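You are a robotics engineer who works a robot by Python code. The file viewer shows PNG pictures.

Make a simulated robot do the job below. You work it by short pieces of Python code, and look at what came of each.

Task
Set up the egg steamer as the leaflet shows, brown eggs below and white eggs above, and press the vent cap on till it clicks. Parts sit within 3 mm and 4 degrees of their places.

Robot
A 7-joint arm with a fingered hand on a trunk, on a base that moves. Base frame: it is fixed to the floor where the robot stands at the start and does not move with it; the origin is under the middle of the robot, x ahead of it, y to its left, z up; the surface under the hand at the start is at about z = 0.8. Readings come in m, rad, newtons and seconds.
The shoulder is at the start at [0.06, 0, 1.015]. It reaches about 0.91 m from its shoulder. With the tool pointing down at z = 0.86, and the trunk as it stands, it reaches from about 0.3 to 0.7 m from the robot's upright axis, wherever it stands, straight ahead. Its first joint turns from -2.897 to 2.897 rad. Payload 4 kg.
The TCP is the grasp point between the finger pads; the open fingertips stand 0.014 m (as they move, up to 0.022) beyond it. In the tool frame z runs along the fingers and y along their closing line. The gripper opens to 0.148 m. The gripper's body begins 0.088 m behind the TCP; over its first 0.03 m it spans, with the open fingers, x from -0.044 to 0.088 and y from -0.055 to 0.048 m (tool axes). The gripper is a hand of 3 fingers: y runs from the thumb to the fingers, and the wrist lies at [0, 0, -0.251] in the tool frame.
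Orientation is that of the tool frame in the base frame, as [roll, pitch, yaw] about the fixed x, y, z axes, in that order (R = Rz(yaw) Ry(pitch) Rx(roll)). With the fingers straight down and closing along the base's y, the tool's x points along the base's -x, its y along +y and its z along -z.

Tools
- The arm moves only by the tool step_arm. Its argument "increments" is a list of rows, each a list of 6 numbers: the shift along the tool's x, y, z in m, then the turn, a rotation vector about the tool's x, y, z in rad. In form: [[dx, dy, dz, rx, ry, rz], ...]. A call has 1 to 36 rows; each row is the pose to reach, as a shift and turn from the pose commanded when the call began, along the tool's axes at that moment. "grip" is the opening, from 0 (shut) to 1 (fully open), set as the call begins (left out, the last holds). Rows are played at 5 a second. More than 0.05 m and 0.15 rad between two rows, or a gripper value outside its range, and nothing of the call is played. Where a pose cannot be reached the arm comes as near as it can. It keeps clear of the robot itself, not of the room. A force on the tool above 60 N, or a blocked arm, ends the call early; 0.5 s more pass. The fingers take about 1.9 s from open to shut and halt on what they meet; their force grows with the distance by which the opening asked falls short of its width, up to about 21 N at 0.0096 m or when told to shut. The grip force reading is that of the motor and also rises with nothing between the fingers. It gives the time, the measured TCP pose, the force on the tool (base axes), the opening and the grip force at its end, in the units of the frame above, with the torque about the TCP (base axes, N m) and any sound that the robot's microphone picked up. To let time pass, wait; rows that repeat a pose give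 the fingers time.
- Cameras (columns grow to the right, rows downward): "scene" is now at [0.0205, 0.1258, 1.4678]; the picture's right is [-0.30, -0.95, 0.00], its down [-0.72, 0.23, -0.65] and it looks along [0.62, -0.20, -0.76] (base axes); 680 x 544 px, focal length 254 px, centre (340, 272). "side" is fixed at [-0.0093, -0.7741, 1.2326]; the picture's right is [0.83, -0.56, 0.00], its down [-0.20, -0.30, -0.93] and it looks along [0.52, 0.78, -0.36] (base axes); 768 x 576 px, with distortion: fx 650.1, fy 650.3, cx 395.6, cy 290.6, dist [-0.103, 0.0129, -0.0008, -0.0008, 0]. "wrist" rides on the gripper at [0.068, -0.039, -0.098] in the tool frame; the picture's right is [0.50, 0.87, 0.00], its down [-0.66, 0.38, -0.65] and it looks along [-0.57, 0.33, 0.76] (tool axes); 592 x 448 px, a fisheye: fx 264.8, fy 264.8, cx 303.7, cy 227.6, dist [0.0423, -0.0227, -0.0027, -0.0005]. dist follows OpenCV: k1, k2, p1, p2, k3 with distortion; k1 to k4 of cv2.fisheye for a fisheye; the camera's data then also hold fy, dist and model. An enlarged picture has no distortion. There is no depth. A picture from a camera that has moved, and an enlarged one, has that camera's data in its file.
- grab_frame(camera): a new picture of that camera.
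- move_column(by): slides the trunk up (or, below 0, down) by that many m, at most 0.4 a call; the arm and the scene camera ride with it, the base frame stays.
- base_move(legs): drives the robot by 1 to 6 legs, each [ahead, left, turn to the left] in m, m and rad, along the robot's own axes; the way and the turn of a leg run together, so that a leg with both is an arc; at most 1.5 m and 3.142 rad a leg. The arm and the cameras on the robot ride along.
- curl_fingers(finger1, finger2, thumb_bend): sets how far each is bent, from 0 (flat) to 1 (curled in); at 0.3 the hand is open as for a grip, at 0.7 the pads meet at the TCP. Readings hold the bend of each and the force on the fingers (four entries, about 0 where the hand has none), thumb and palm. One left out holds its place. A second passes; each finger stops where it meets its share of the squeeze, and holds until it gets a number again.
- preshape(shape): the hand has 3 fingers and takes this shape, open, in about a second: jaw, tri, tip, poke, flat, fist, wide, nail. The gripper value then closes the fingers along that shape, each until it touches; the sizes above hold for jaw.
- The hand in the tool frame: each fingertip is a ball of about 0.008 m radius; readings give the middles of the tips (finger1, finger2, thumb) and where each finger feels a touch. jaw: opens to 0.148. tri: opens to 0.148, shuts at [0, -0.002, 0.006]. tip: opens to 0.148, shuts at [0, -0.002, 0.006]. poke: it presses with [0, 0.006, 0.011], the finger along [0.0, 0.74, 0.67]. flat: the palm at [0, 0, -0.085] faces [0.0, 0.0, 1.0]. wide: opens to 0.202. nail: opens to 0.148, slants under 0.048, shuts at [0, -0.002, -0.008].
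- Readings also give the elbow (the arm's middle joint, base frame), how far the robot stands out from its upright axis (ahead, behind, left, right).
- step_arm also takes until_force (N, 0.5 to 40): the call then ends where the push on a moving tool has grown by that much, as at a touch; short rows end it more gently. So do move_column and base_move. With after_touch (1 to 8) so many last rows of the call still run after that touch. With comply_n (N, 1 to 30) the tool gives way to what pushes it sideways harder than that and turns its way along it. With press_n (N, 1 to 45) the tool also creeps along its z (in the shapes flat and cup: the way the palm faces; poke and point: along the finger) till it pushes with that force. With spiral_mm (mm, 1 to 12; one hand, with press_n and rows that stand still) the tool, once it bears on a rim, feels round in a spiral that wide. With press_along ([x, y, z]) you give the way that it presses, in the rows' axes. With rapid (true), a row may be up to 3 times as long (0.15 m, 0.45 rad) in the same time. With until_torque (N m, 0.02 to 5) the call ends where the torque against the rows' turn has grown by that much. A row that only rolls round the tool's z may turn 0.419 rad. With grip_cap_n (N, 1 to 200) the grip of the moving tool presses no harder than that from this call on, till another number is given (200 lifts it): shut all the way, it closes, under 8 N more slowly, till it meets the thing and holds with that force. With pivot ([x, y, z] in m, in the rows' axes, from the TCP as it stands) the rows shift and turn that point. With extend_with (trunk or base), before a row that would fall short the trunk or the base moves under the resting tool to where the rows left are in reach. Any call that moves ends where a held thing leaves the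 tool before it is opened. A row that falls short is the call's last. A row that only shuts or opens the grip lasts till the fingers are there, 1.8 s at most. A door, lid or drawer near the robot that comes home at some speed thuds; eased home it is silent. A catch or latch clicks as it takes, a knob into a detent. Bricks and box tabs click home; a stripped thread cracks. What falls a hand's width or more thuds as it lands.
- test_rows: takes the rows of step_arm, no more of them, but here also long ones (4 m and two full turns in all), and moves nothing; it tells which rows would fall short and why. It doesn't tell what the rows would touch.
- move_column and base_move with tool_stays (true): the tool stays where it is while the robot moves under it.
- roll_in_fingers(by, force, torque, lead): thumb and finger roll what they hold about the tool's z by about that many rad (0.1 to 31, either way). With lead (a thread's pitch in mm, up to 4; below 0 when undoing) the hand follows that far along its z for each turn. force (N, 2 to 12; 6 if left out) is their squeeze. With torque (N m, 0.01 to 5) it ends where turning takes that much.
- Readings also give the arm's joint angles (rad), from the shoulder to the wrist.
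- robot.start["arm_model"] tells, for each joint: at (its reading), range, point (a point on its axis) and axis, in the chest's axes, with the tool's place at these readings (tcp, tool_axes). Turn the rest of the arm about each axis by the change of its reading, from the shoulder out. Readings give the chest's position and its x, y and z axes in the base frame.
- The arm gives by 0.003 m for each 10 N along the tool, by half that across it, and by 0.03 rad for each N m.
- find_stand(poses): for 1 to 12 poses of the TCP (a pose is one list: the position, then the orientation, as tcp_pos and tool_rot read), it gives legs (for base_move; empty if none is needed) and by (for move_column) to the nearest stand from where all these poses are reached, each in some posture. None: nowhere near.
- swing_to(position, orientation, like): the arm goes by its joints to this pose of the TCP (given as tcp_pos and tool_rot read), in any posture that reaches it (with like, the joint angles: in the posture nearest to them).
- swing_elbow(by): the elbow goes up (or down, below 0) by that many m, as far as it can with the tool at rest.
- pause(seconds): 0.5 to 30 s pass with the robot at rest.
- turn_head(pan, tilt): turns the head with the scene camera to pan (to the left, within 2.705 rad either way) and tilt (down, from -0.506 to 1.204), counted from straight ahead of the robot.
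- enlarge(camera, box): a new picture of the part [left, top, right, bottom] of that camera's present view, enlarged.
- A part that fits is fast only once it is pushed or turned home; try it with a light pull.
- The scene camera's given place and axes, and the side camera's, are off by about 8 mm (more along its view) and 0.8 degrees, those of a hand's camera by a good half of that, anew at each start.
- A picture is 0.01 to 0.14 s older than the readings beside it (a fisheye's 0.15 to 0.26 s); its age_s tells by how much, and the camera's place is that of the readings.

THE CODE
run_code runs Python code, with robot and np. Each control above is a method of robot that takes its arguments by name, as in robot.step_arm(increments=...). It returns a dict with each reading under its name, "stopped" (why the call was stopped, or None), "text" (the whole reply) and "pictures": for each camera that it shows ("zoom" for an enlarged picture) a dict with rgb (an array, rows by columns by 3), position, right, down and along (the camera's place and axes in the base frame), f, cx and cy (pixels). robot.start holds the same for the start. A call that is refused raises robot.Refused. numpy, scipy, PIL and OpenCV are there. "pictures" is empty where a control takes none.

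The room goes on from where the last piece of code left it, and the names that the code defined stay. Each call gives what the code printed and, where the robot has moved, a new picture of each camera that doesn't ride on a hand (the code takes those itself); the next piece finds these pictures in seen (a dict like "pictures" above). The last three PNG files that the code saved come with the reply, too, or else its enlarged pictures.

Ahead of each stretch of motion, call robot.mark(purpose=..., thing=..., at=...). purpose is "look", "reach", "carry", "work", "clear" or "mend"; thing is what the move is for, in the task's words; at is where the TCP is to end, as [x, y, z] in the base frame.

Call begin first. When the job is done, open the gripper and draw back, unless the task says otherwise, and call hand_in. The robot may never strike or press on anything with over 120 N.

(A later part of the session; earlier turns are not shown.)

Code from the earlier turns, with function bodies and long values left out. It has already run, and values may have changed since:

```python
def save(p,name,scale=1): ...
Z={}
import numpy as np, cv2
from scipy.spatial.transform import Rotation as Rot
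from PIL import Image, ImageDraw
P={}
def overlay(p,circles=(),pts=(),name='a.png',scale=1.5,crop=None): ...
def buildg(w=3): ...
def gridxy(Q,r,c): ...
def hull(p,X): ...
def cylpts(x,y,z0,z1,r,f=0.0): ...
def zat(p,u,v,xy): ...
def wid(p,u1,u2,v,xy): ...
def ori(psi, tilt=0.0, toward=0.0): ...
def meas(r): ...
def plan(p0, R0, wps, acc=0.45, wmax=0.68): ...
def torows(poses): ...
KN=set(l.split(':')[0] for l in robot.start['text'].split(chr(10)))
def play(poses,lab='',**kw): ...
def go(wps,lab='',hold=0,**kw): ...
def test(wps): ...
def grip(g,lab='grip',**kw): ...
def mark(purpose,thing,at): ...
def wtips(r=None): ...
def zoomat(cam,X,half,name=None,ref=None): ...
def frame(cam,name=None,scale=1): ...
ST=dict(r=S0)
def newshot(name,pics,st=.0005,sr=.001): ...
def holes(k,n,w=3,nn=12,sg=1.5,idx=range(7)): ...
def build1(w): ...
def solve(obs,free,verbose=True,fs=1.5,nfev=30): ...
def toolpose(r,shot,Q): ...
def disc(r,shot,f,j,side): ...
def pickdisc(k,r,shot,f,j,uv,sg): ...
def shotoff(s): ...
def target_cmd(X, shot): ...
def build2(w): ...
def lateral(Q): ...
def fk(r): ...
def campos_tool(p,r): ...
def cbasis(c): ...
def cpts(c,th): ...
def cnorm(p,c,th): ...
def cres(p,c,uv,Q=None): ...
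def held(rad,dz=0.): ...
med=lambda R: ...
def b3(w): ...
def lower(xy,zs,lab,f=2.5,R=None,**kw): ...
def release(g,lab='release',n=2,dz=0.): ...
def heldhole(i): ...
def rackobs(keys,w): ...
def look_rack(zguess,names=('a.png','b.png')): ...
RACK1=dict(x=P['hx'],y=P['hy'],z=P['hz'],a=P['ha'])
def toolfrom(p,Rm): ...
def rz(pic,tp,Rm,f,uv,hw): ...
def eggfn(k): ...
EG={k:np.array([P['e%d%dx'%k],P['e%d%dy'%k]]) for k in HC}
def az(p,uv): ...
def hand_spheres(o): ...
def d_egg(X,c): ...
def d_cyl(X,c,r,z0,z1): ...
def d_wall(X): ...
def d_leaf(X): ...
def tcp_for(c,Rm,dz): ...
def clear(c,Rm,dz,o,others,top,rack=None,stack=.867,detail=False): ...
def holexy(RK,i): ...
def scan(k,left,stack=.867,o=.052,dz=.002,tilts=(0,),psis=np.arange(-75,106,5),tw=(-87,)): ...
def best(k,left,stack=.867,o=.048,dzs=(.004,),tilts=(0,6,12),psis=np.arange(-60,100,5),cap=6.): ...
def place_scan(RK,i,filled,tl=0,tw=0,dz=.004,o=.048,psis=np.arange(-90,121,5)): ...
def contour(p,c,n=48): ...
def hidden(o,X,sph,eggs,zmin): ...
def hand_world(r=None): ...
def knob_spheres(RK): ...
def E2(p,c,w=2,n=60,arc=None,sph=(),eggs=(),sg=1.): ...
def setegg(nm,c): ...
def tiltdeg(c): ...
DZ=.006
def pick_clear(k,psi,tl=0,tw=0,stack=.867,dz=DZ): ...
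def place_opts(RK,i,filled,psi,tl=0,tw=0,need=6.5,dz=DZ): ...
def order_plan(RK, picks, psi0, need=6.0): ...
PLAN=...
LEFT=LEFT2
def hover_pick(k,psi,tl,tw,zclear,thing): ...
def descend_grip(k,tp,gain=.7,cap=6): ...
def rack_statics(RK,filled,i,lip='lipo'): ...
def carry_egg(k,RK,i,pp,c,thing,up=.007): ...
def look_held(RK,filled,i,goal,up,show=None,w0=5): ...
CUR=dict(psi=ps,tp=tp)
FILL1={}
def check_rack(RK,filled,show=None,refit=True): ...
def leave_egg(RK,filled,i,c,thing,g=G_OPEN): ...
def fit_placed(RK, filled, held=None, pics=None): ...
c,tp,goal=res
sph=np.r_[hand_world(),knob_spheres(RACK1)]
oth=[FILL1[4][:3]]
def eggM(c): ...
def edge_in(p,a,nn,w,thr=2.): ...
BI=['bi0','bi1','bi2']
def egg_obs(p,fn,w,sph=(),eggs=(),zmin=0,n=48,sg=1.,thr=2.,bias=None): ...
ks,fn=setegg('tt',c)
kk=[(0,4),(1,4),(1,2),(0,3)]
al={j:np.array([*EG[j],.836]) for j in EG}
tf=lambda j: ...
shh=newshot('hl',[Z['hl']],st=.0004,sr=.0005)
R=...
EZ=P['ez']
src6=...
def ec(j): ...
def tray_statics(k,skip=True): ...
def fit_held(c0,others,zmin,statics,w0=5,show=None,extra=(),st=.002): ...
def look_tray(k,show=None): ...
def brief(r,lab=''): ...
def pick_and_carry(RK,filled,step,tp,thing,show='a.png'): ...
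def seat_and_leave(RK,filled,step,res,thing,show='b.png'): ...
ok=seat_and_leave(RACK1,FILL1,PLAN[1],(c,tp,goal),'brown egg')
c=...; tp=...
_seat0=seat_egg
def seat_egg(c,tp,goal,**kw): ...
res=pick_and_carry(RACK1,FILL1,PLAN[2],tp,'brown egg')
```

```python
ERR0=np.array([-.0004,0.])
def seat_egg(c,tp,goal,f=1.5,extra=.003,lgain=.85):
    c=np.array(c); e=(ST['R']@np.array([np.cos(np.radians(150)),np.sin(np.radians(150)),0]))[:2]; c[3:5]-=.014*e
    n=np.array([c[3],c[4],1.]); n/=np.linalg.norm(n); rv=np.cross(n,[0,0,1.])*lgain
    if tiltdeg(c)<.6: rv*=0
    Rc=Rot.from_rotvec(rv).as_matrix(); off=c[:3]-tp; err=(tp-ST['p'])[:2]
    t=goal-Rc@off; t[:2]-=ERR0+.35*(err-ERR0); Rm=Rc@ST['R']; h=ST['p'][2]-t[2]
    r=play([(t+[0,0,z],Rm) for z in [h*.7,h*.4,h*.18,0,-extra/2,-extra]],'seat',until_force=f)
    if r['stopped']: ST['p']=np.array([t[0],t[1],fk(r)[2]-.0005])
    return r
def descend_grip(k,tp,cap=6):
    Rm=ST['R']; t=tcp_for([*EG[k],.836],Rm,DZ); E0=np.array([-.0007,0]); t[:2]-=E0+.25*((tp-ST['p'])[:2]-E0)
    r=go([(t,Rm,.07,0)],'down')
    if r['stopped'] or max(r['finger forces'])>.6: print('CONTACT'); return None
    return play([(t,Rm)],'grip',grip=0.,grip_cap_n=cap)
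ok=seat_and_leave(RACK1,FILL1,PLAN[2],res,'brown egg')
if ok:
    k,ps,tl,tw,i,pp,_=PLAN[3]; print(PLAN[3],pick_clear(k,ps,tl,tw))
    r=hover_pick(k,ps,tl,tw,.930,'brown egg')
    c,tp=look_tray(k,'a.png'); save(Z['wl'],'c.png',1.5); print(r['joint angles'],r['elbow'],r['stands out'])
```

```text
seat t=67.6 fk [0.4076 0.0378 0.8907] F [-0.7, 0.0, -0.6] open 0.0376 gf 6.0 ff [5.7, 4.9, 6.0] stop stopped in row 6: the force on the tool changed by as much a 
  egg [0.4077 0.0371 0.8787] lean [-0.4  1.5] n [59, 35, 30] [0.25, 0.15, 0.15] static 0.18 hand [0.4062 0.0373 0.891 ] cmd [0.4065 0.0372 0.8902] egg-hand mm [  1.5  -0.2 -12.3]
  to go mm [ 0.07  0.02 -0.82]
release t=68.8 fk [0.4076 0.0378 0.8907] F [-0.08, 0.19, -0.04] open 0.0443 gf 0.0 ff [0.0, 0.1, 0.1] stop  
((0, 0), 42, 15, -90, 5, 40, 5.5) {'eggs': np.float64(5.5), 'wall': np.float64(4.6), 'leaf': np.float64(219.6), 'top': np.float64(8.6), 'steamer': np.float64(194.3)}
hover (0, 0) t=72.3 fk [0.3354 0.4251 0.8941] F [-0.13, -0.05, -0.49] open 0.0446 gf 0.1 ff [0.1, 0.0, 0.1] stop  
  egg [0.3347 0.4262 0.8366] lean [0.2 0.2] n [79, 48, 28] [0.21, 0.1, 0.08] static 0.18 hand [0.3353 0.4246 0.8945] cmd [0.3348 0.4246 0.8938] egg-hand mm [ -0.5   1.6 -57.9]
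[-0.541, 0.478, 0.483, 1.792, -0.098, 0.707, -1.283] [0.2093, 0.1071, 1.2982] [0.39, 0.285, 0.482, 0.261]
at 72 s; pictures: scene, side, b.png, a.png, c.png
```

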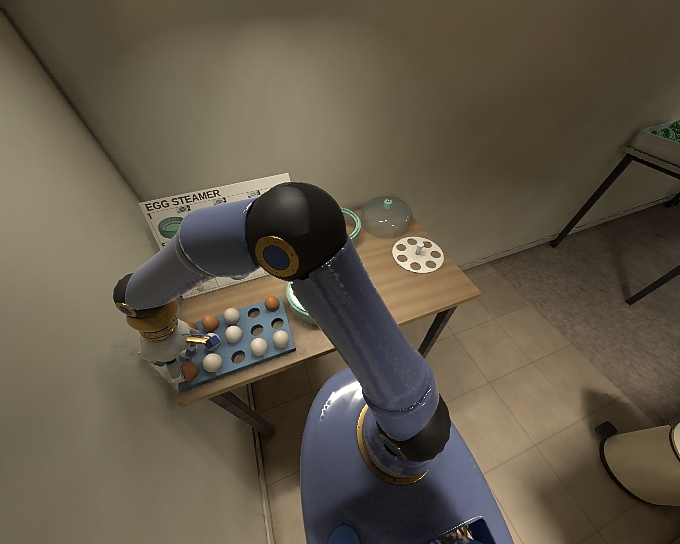

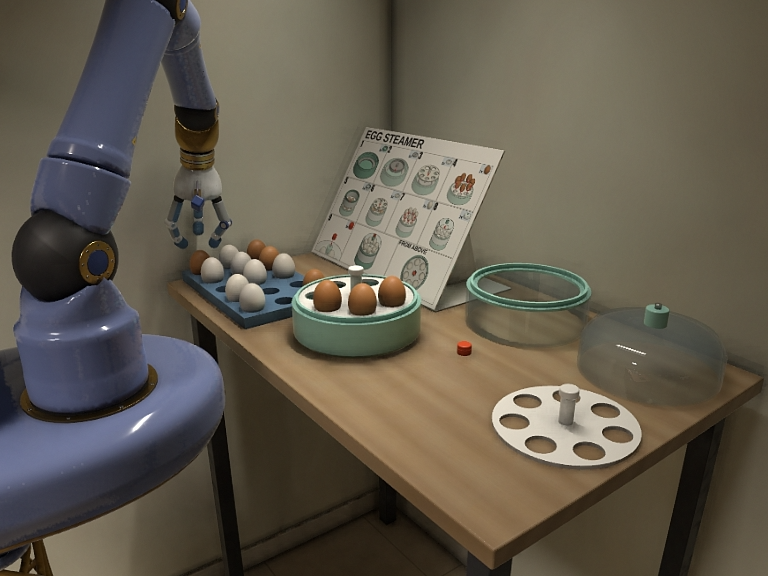

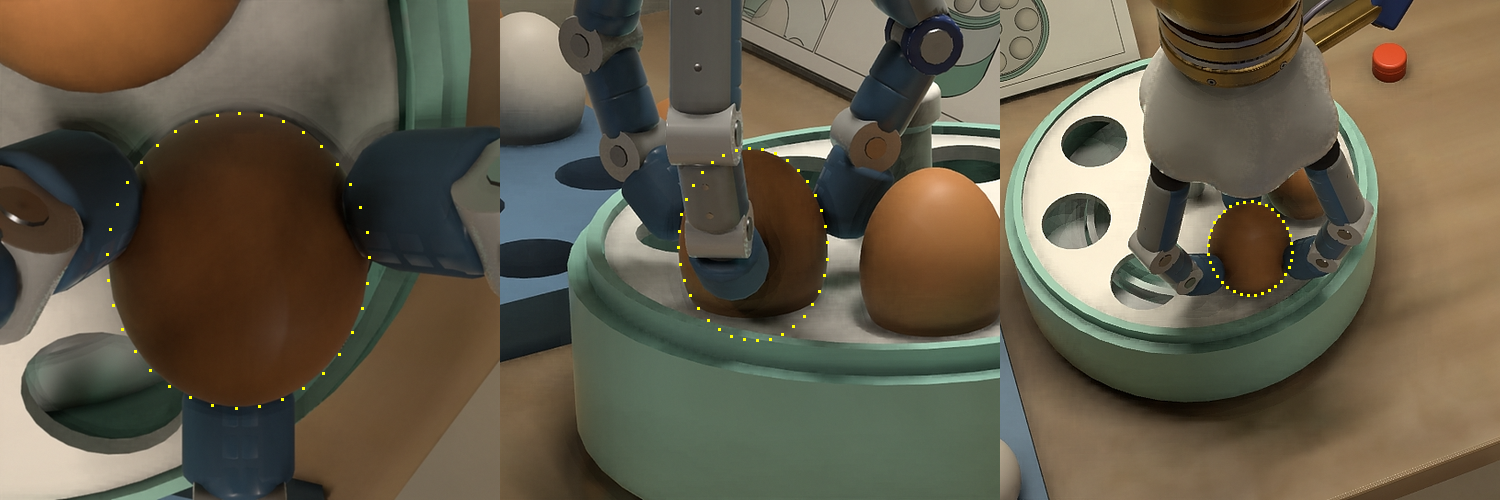

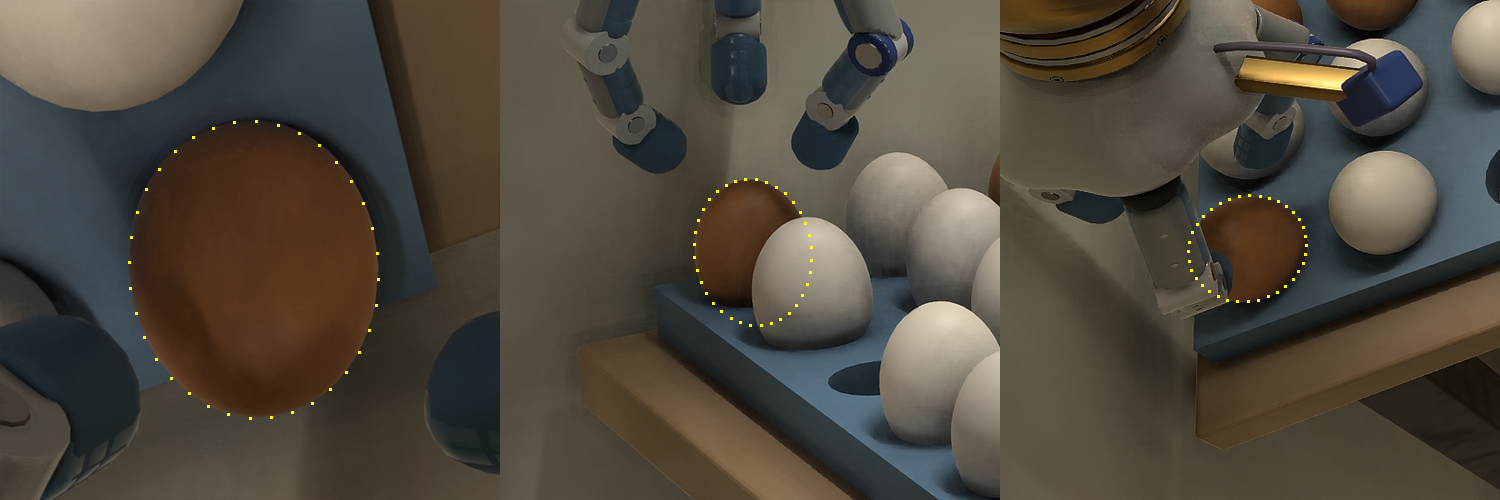

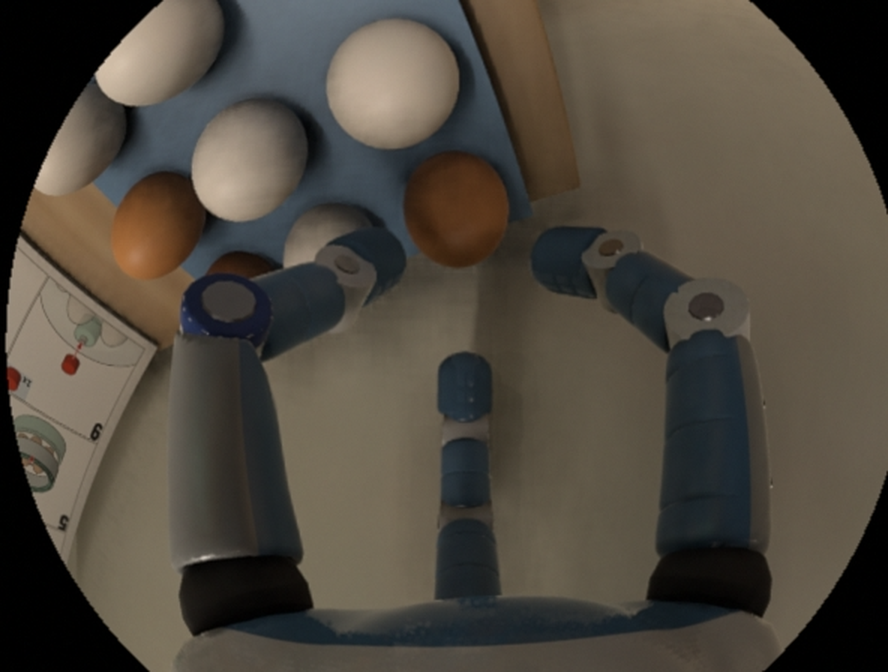

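```python
EG0={j:v.copy() for j,v in EG.items()}
def descend_grip(k,tp,cap=6):
    Rm=ST['R']; t=tcp_for([*EG[k],.836],Rm,DZ); t[:2]-=.003*Rm[:2,2]; E0=np.array([-.0005,0]); t[:2]-=E0+.25*((tp-ST['p'])[:2]-E0)
    r=go([(t,Rm,.07,0)],'down')
    if r['stopped'] or max(r['finger forces'])>.6: print('CONTACT'); return None
    return play([(t,Rm)],'grip',grip=0.,grip_cap_n=cap)
res=pick_and_carry(RACK1,FILL1,PLAN[3],tp,'brown egg')
fit_placed(RACK1,FILL1,res[0])
```

```text
down t=73.7 fk [0.3359 0.4242 0.8488] F [-0.7, -0.2, -0.1] open 0.0446 gf 0.1 ff [0.0, 0.0, 0.0] stop  
grip t=74.5 fk [0.3354 0.4247 0.8488] F [-0.05, 0.17, 0.33] open 0.0378 gf 6.3 ff [4.7, 4.9, 4.3] stop  
  egg [0.3347 0.4261 0.8368] lean [0.7 0.9] n [49, 37, 6] [0.35, 0.21, 0.28] static 0.22 hand [0.3351 0.4237 0.8491] cmd [0.3351 0.4238 0.8478] egg-hand mm [ -0.4   2.5 -12.3]
carry t=79.0 fk [0.5322 0.0418 0.8988] F [-0.08, -0.05, -0.97] open 0.0376 gf 6.0 ff [4.7, 4.8, 4.3] stop  
  egg [0.531  0.0452 0.8874] lean [ 0.4 -0.1] n [73, 42, 37] [0.26, 0.21, 0.14] static 0.19 hand [0.5308 0.0428 0.899 ] cmd [0.5308 0.0425 0.8981] egg-hand mm [  0.2   2.4 -11.6]
  to go mm [-0.89 -0.2  -9.55]
  hole 4 off mm [-0.1 -0.2  0.3] lean [-0.7 -1.7] [45, 32, 70] [0.21, 0.15, 0.08]
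  hole 3 off mm [-0.1 -0.2  0.5] lean [ 0.4 -1.5] [45, 50, 51] [0.17, 0.06, 0.13]
  hole 2 off mm [-0.2 -0.   0.6] lean [-0.2  1. ] [45, 50, 46] [0.14, 0.08, 0.12]
at 79 s; pictures: scene, side, a.png
```

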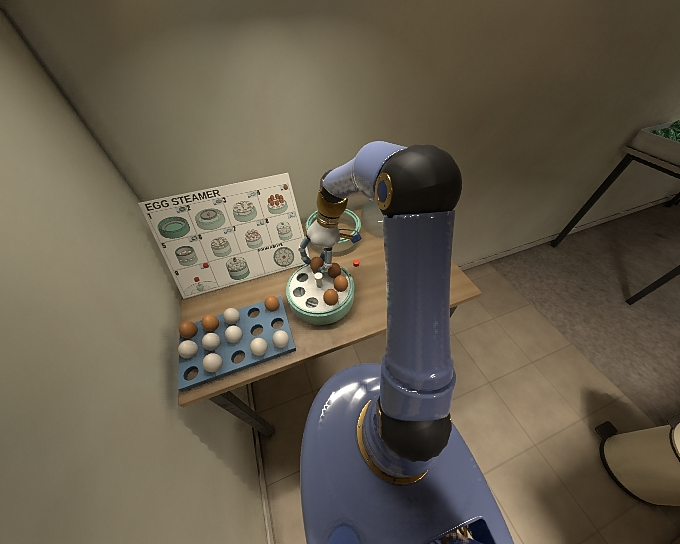

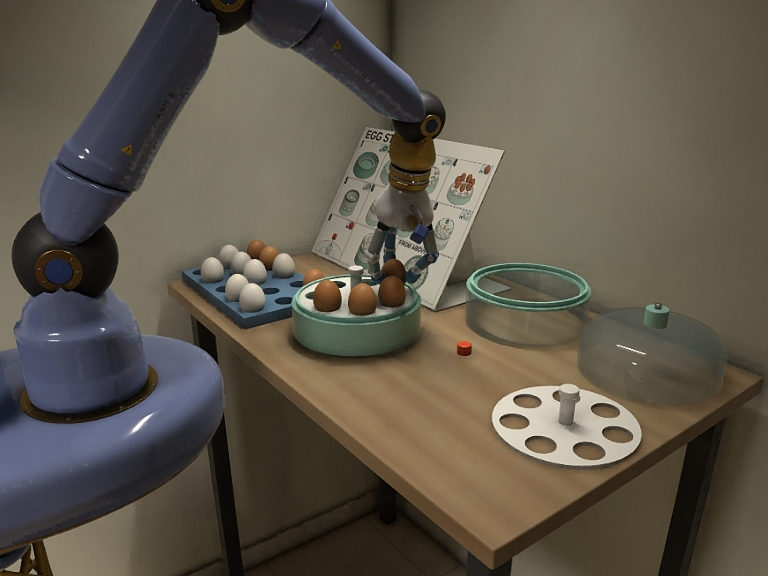

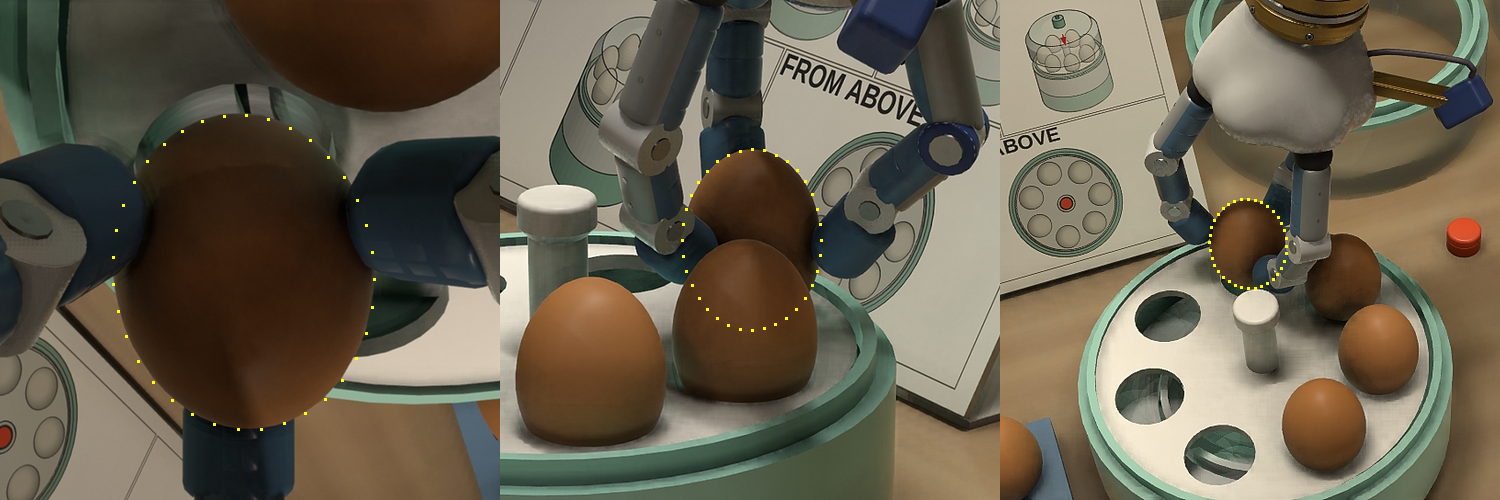

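```python
SEAT=.0145
import inspect
def seat_egg(c,tp,goal,f=1.5,extra=.0035,lgain=.7):
    c=np.array(c); e=(ST['R']@np.array([np.cos(np.radians(150)),np.sin(np.radians(150)),0]))[:2]; c[3:5]-=.005*e
    n=np.array([c[3],c[4],1.]); n/=np.linalg.norm(n); rv=np.cross(n,[0,0,1.])*lgain
    if tiltdeg(c)<.9: rv*=0
    Rc=Rot.from_rotvec(rv).as_matrix(); off=c[:3]-tp; err=(tp-ST['p'])[:2]
    t=goal-Rc@off; t[:2]-=ERR0+.35*(err-ERR0); Rm=Rc@ST['R']; h=max(ST['p'][2]-t[2],.002)
    r=play([(t+[0,0,z],Rm) for z in [h*.65,h*.3,0,-extra/3,-extra*2/3,-extra]],'seat',until_force=f)
    if r['stopped']: ST['p']=np.array([t[0],t[1],fk(r)[2]-.0005])
    return r
def look_held(RK,filled,i,goal,up,show=None,w0=5):
    c0=goal+[0,0,up]
    if up>0: c0[2]+=np.clip(fk(ST['r'])[2]-ST['p'][2],0,.002)+.0008
    return fit_held(c0,[np.array(v[:3]) for v in filled.values()],RK['z']+.002,rack_statics(RK,filled,i),w0=w0,show=show,extra=knob_spheres(RK))
def cycle(RK,filled,PL,n,res,thing,zc):
    # seat egg n, then fetch egg n+1 as far as over its hole
    if not seat_and_leave(RK,filled,PL[n],res,thing,show='a.png'): return None
    k,ps,tl,tw,i,pp,_=PL[n+1]
    r=hover_pick(k,ps,tl,tw,zc,thing)
    if r['stopped']: return None
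    c,tp=look_tray(k,'b.png')
    if np.linalg.norm(c[:3]-ec(k))>.001 or Z['q']>.6 or tiltdeg(c)>2.5 or np.linalg.norm((tp-ST['p'])[:2])>.0025: print('EGG NOT AS EXPECTED'); return ('hover',c,tp)
    res=pick_and_carry(RK,filled,PL[n+1],tp,thing,show='c.png')
    if res: fit_placed(RK,filled,res[0])
    return res
res=(res[0],res[1],res[2]+[0,0,.0005])
res=cycle(RACK1,FILL1,PLAN,3,res,'brown egg',.932)
```

```text
seat t=80.7 fk [0.5315 0.0413 0.8893] F [-1.4, 0.6, 0.0] open 0.0379 gf 5.7 ff [5.4, 5.6, 4.4] stop stopped in row 6: the force on the tool changed by as much a 
  egg [0.5299 0.0443 0.8781] lean [1.2 1.9] n [45, 38, 29] [0.19, 0.14, 0.13] static 0.19 hand [0.5301 0.0424 0.8893] cmd [0.5302 0.0425 0.8888] egg-hand mm [ -0.2   1.9 -11.2]
  to go mm [0.23 0.7  0.24]
release t=81.9 fk [0.5319 0.0412 0.8893] F [-0.04, 0.49, 0.4] open 0.0444 gf 0.1 ff [0.0, 0.0, 0.0] stop  
hover (2, 1) t=85.4 fk [0.4588 0.3744 0.8879] F [0.04, -0.07, -0.27] open 0.0446 gf 0.0 ff [0.0, 0.0, 0.0] stop  
  egg [0.4577 0.3755 0.8367] lean [-0.1 -0.4] n [96, 30, 35] [0.17, 0.09, 0.05] static 0.1 hand [0.4581 0.3749 0.8885] cmd [0.4577 0.3754 0.888 ] egg-hand mm [ -0.4   0.6 -51.7]
down t=86.7 fk [0.4585 0.3746 0.8479] F [-0.6, 0.2, 0.6] open 0.0446 gf 0.0 ff [0.0, 0.0, 0.0] stop  
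grip t=87.7 fk [0.4588 0.3748 0.8484] F [0.06, 0.17, 0.19] open 0.0367 gf 6.2 ff [5.6, 5.8, 4.0] stop  
  egg [0.4576 0.3753 0.8369] lean [ 0.  -0.9] n [62, 20, 25] [0.21, 0.21, 0.06] static 0.15 hand [0.4579 0.3754 0.8487] cmd [0.4579 0.3756 0.848 ] egg-hand mm [ -0.3  -0.1 -11.9]
carry t=91.5 fk [0.516  0.0966 0.8983] F [0.02, 0.13, -0.98] open 0.0388 gf 5.8 ff [5.2, 5.6, 4.6] stop  
  egg [0.5149 0.0973 0.8858] lean [ 0.3 -0.2] n [74, 33, 20] [0.24, 0.29, 0.11] static 0.14 hand [0.5154 0.098  0.8977] cmd [0.5153 0.0974 0.8981] egg-hand mm [ -0.5  -0.7 -11.9]
  to go mm [-0.26  0.03 -7.43]
  hole 4 off mm [-0.1 -0.3  0.3] lean [-0.7 -1.1] [45, 48, 40] [0.11, 0.19, 0.13]
  hole 3 off mm [-0.  -0.3  0.5] lean [ 0.6 -1.6] [45, 44, 47] [0.14, 0.17, 0.16]
  hole 2 off mm [-0.1  0.   0.5] lean [0.  1.2] [45, 50, 14] [0.13, 0.1, 0.11]
  hole 5 off mm [-0.1 -0.3  0.2] lean [-0.  -0.9] [41, 13, 26] [0.16, 0.3, 0.14]
at 92 s; pictures: scene, side, a.png, b.png, c.png
```

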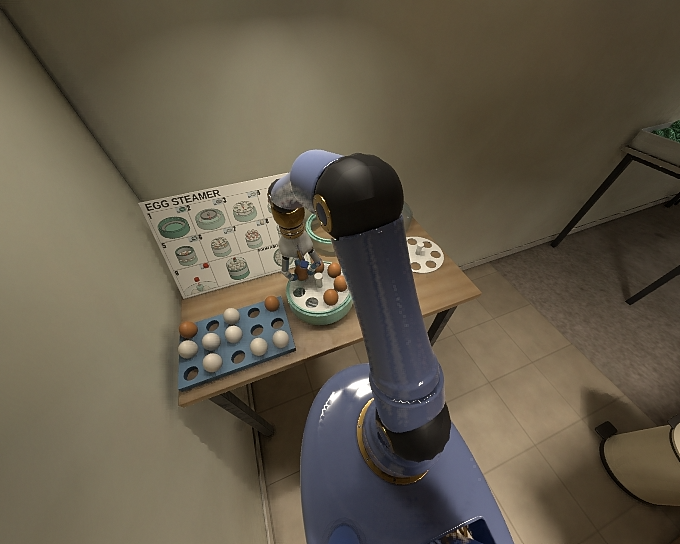

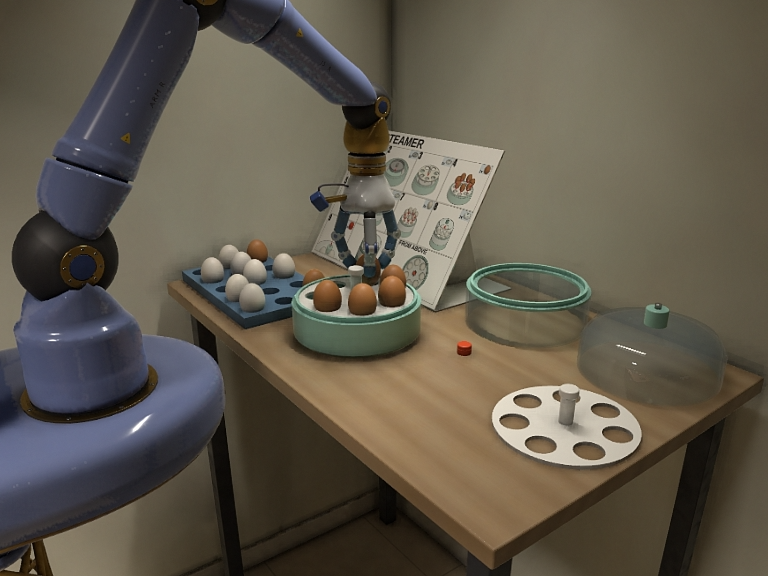

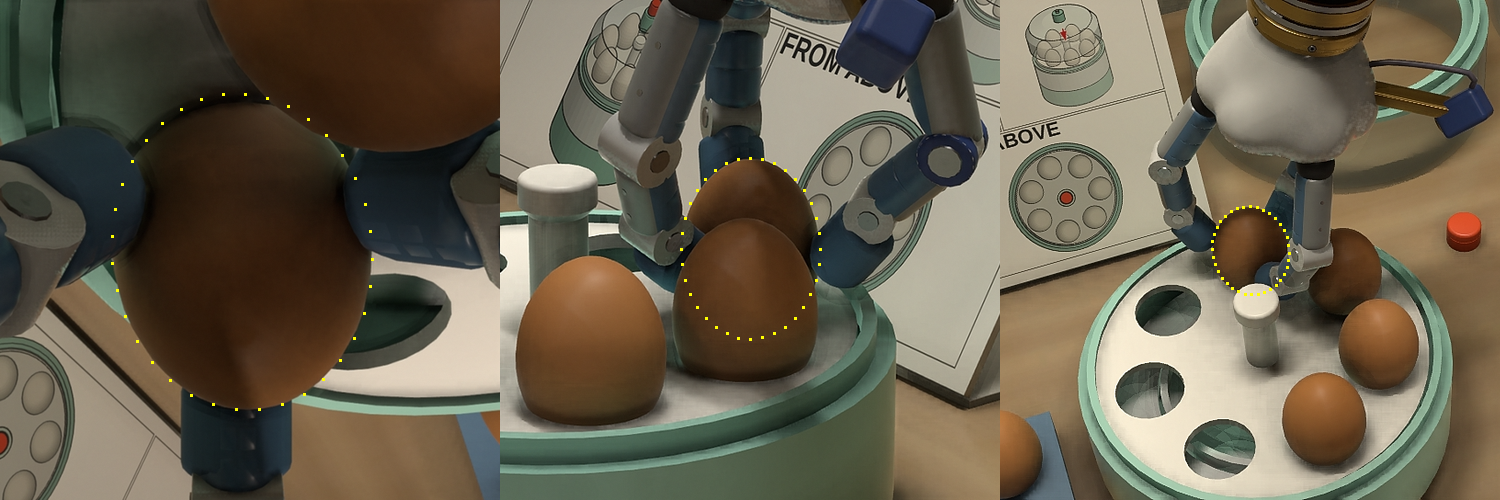

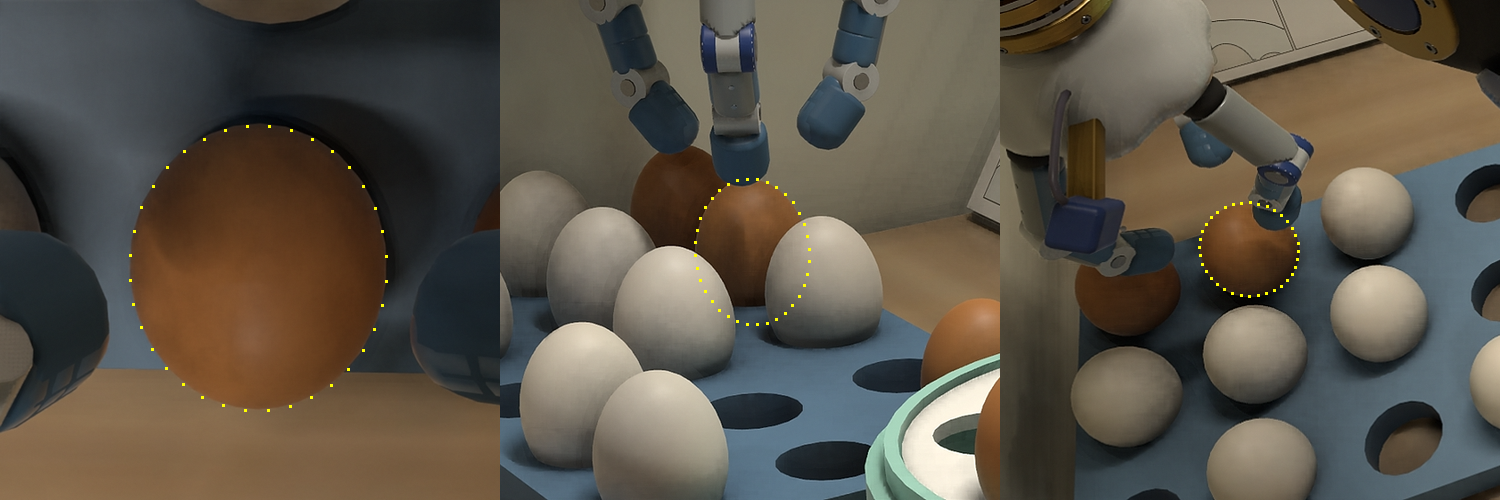

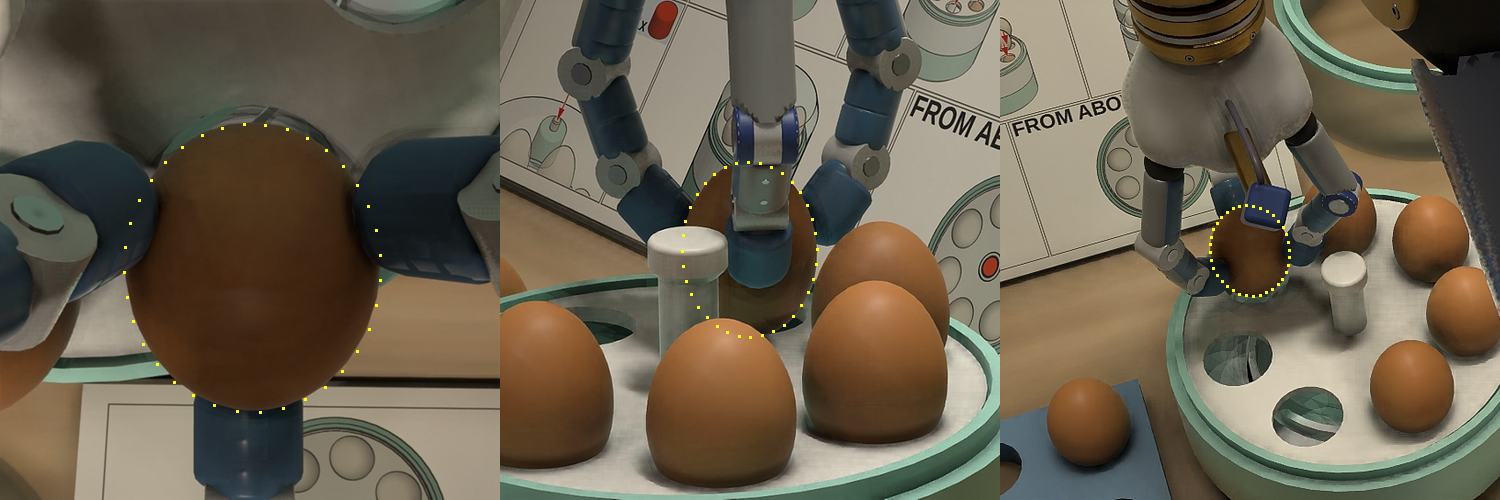

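```python
print(pick_clear((2,0),-6,5,-90),place_opts(RACK1,1,[2,3,4,5,6],-6,5,-90,need=6))
o=place_opts(RACK1,1,[2,3,4,5,6],-6,5,-90,need=6)
if o[1]>=5 and abs(o[0]-32)<15:
    PLAN[5]=((2,0),-6,5,-90,1,o[0],o[1])
    res=cycle(RACK1,FILL1,PLAN,4,res,'brown egg',.932)
```

```text
{'eggs': np.float64(9.2), 'wall': np.float64(11.5), 'leaf': np.float64(104.5), 'top': np.float64(12.1), 'steamer': np.float64(207.5)} (-88, 6.4)
at 92 s; pictures: none, as the robot has not moved
```

```python
for tl in(0,2,3,5):
    print(tl,min(pick_clear((2,0),-5,tl,-90).values()),[max([x for x in place_scan(RACK1,h,[2,3,4,5,6],tl,-85,dz=DZ,o=.045,psis=np.arange(-40,70,2))],key=lambda x:x[1]) for h in(1,0)])
```

```text
0 4.6 [(32, 6.6), (26, 6.9)]
2 8.5 [(32, 6.3), (26, 5.9)]
3 8.5 [(32, 5.8), (28, 5.8)]
5 8.5 [(30, 5.2), (28, 5.6)]
at 92 s; pictures: none, as the robot has not moved
```

```python
PLAN[5]=((2,0),-5,2,-90,1,32,6.3)
res=cycle(RACK1,FILL1,PLAN,4,res,'brown egg',.932)
```

```text
seat t=93.2 fk [0.5158 0.0972 0.8896] F [-0.5, -0.7, 1.1] open 0.0389 gf 5.9 ff [5.7, 5.8, 5.0] stop stopped in row 6: the force on the tool changed by as much a 
  egg [0.5148 0.0972 0.8784] lean [0.7 0.7] n [58, 19, 8] [0.26, 0.15, 0.11] static 0.18 hand [0.5149 0.0978 0.8903] cmd [0.5154 0.0978 0.8891] egg-hand mm [ -0.2  -0.6 -11.9]
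  to go mm [-0.14  0.11 -0.02]
release t=94.4 fk [0.5163 0.0977 0.8896] F [-0.17, 0.09, 0.38] open 0.0445 gf 0.0 ff [0.0, 0.1, 0.1] stop  
hover (2, 0) t=97.7 fk [0.4533 0.4323 0.8888] F [0.17, 0.4, -0.7] open 0.0449 gf 0.0 ff [0.0, 0.1, 0.0] stop  
  egg [0.4543 0.4332 0.8367] lean [ 0.2 -0.2] n [91, 45, 27] [0.22, 0.15, 0.06] static 0.14 hand [0.4531 0.432  0.8894] cmd [0.4543 0.433  0.8888] egg-hand mm [  1.2   1.3 -52.6]
down t=99.0 fk [0.4547 0.4325 0.8484] F [0.4, -0.5, 0.7] open 0.0449 gf 0.0 ff [0.0, 0.0, 0.0] stop  
grip t=99.8 fk [0.4542 0.4326 0.849 ] F [-0.14, 0.28, 0.16] open 0.0365 gf 5.8 ff [4.5, 4.7, 3.9] stop  
  egg [0.4543 0.4333 0.8368] lean [1.1 0.3] n [59, 31, 8] [0.22, 0.1, 0.07] static 0.14 hand [0.4543 0.4326 0.8495] cmd [0.4549 0.4331 0.848 ] egg-hand mm [  0.    0.7 -12.7]
carry t=103.9 fk [0.4191 0.0899 0.8996] F [-0.2, 0.08, -0.84] open 0.0364 gf 6.1 ff [5.5, 4.8, 4.1] stop  
  egg [0.4174 0.0916 0.8873] lean [0.5 0.5] n [71, 43, 19] [0.26, 0.23, 0.1] static 0.2 hand [0.4178 0.0908 0.9001] cmd [0.4173 0.0905 0.899 ] egg-hand mm [ -0.4   0.8 -12.8]
  to go mm [-0.88 -0.55 -8.92]
  hole 4 off mm [-0.  -0.3  0.2] lean [-0.5 -1. ] [45, 25, 50] [0.09, 1.1, 0.17]
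  hole 3 off mm [-0.  -0.3  0.4] lean [ 0.9 -0.8] [45, 24, 64] [0.16, 0.2, 0.14]
  hole 2 off mm [-0.2 -0.1  0.6] lean [-0.6  0.2] [45, 50, 72] [0.14, 0.17, 0.16]
  hole 5 off mm [ 0.2 -0.   0.1] lean [ 0.4 -0.6] [41, 0, 29] [0.13, 0.09]
  hole 6 off mm [-0.1 -0.3  0.4] lean [1.4 3.2] [26, 0, 16] [0.1, 0.07]
at 104 s; pictures: scene, side, a.png, b.png, c.png
```

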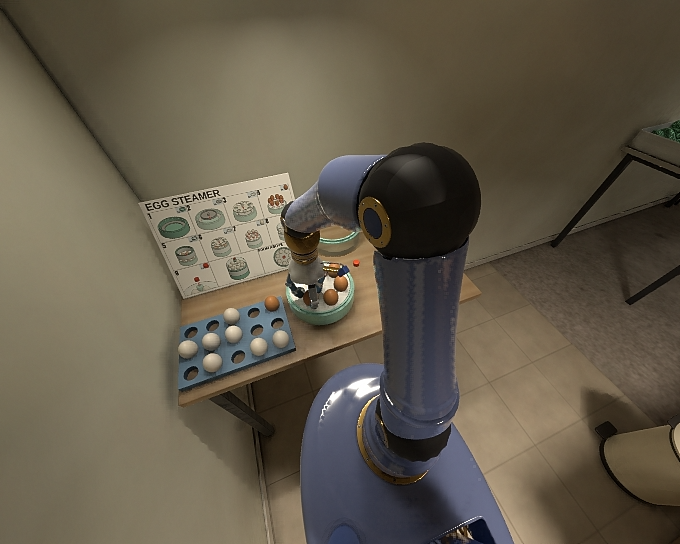

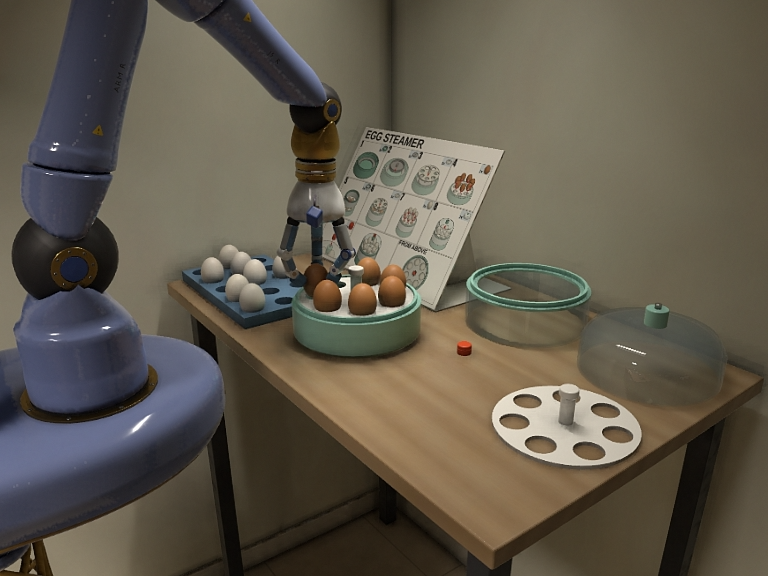

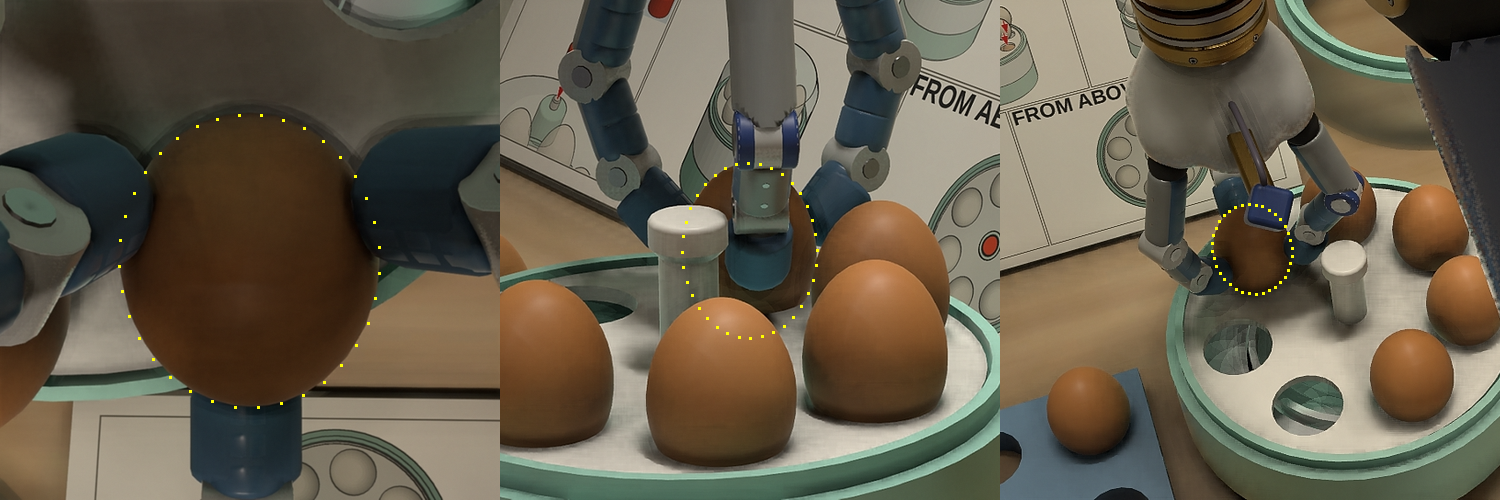

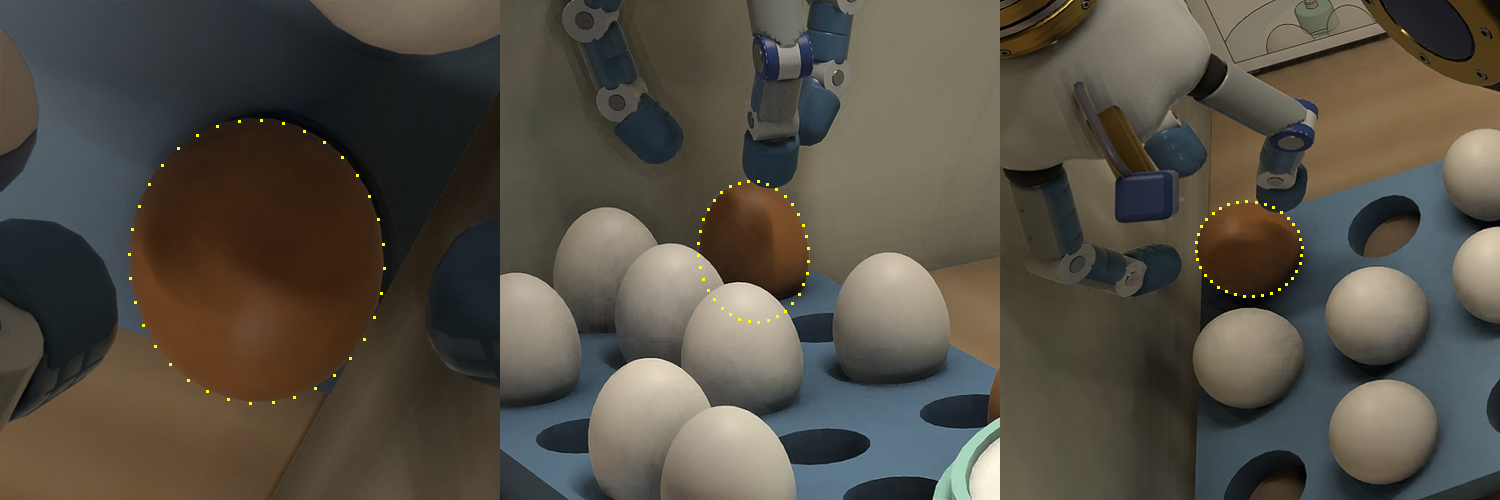

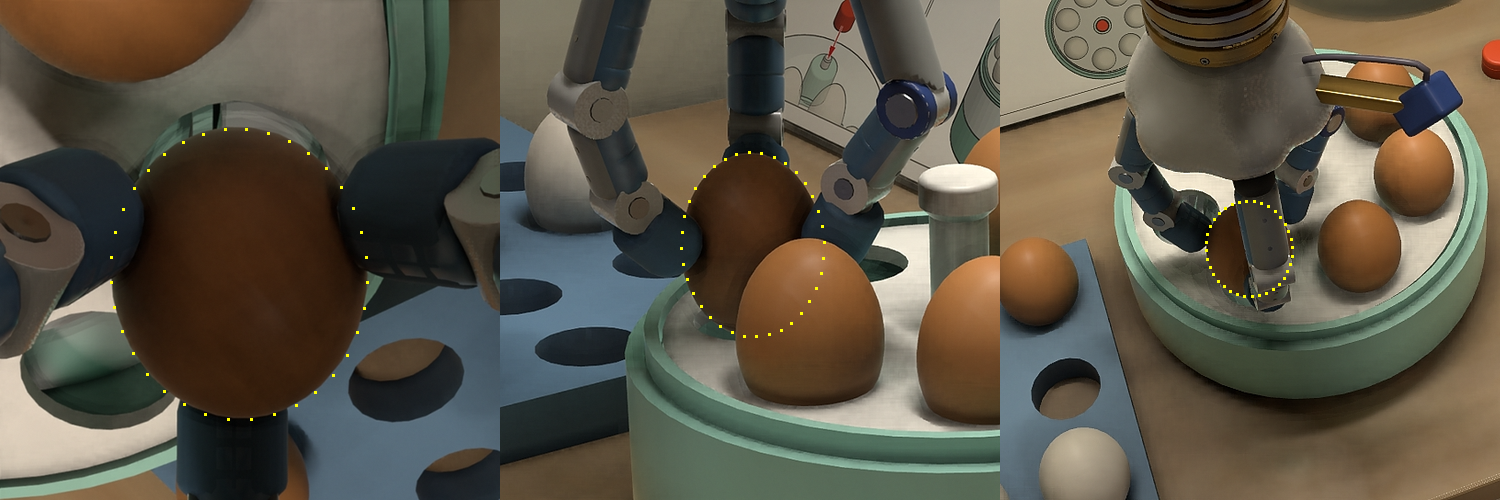

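```python
print(pick_clear((2,4),52)); PLAN[6]=((2,4),52,0,0,0,22,4.3)
res=cycle(RACK1,FILL1,PLAN,5,res,'brown egg',.932)
```

```text
{'eggs': np.float64(41.4), 'wall': np.float64(219.2), 'leaf': np.float64(113.9), 'top': np.float64(15.0), 'steamer': np.float64(15.6)}
seat t=105.8 fk [0.4181 0.0893 0.8903] F [1.0, 0.5, 1.2] open 0.0372 gf 6.2 ff [5.6, 5.5, 5.0] stop stopped in row 6: the force on the tool changed by as much a 
  egg [0.4166 0.0911 0.8783] lean [2.  0.6] n [56, 36, 13] [0.23, 0.22, 0.15] static 0.14 hand [0.4167 0.0905 0.8907] cmd [0.417  0.0902 0.8898] egg-hand mm [ -0.1   0.6 -12.4]
  to go mm [-0.11 -0.11  0.1 ]
release t=107.1 fk [0.4167 0.0897 0.8899] F [0.48, -0.36, 0.69] open 0.0447 gf 0.1 ff [0.1, 0.0, 0.0] stop  
hover (2, 4) t=109.5 fk [0.4689 0.2015 0.8888] F [0.44, -0.46, -0.44] open 0.0457 gf 0.1 ff [0.1, 0.1, 0.0] stop  
  egg [0.4679 0.202  0.8367] lean [ 0.2 -0.5] n [96, 36, 27] [0.2, 0.34, 0.08] static 0.24 hand [0.4685 0.2021 0.8897] cmd [0.4678 0.202  0.888 ] egg-hand mm [ -0.6  -0.2 -52.9]
down t=110.6 fk [0.4693 0.202  0.8496] F [0.3, -0.9, -0.1] open 0.0457 gf 0.0 ff [0.0, 0.0, 0.0] stop  
grip t=111.5 fk [0.4693 0.201  0.8489] F [0.15, 0.32, 0.11] open 0.0379 gf 7.0 ff [4.5, 5.1, 4.4] stop  
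  egg [0.4681 0.2021 0.8367] lean [0.1 0.2] n [64, 18, 15] [0.2, 0.11, 0.12] static 0.19 hand [0.4681 0.2025 0.8495] cmd [0.468 0.202 0.848] egg-hand mm [ -0.1  -0.4 -12.9]
carry t=114.6 fk [0.4654 0.1172 0.899 ] F [0.21, -0.07, -0.63] open 0.038 gf 5.9 ff [4.0, 4.6, 4.5] stop  
  egg [0.4645 0.118  0.8877] lean [0.6 0.2] n [74, 41, 24] [0.25, 0.17, 0.1] static 0.2 hand [0.4648 0.1181 0.9003] cmd [0.4647 0.1182 0.8992] egg-hand mm [ -0.3  -0.1 -12.6]
  to go mm [-0.47 -0.18 -9.28]
  hole 4 off mm [-0.  -0.2  0.2] lean [-0.6 -0.8] [45, 27, 52] [0.12, 0.12, 0.16]
  hole 3 off mm [-0.  -0.2  0.4] lean [ 0.6 -1.7] [45, 50, 20] [0.16, 0.11, 0.1]
  hole 2 off mm [-0.1  0.1  0.5] lean [-0.1  1.1] [45, 50, 25] [0.09, 0.08, 0.09]
  hole 5 off mm [ 0.1 -0.1  0.2] lean [ 0.1 -0.7] [41, 9, 35] [0.17, 0.25, 0.15]
  hole 6 off mm [-0.3 -0.5  0.5] lean [2.4 4. ] [23, 3, 25] [0.06, 0.18, 0.08]
  hole 1 off mm [ 0.1 -0.   0.5] lean [ 1.3 -0.8] [36, 50, 72] [0.17, 0.11, 0.08]
at 115 s; pictures: scene, side, a.png, b.png, c.png
```

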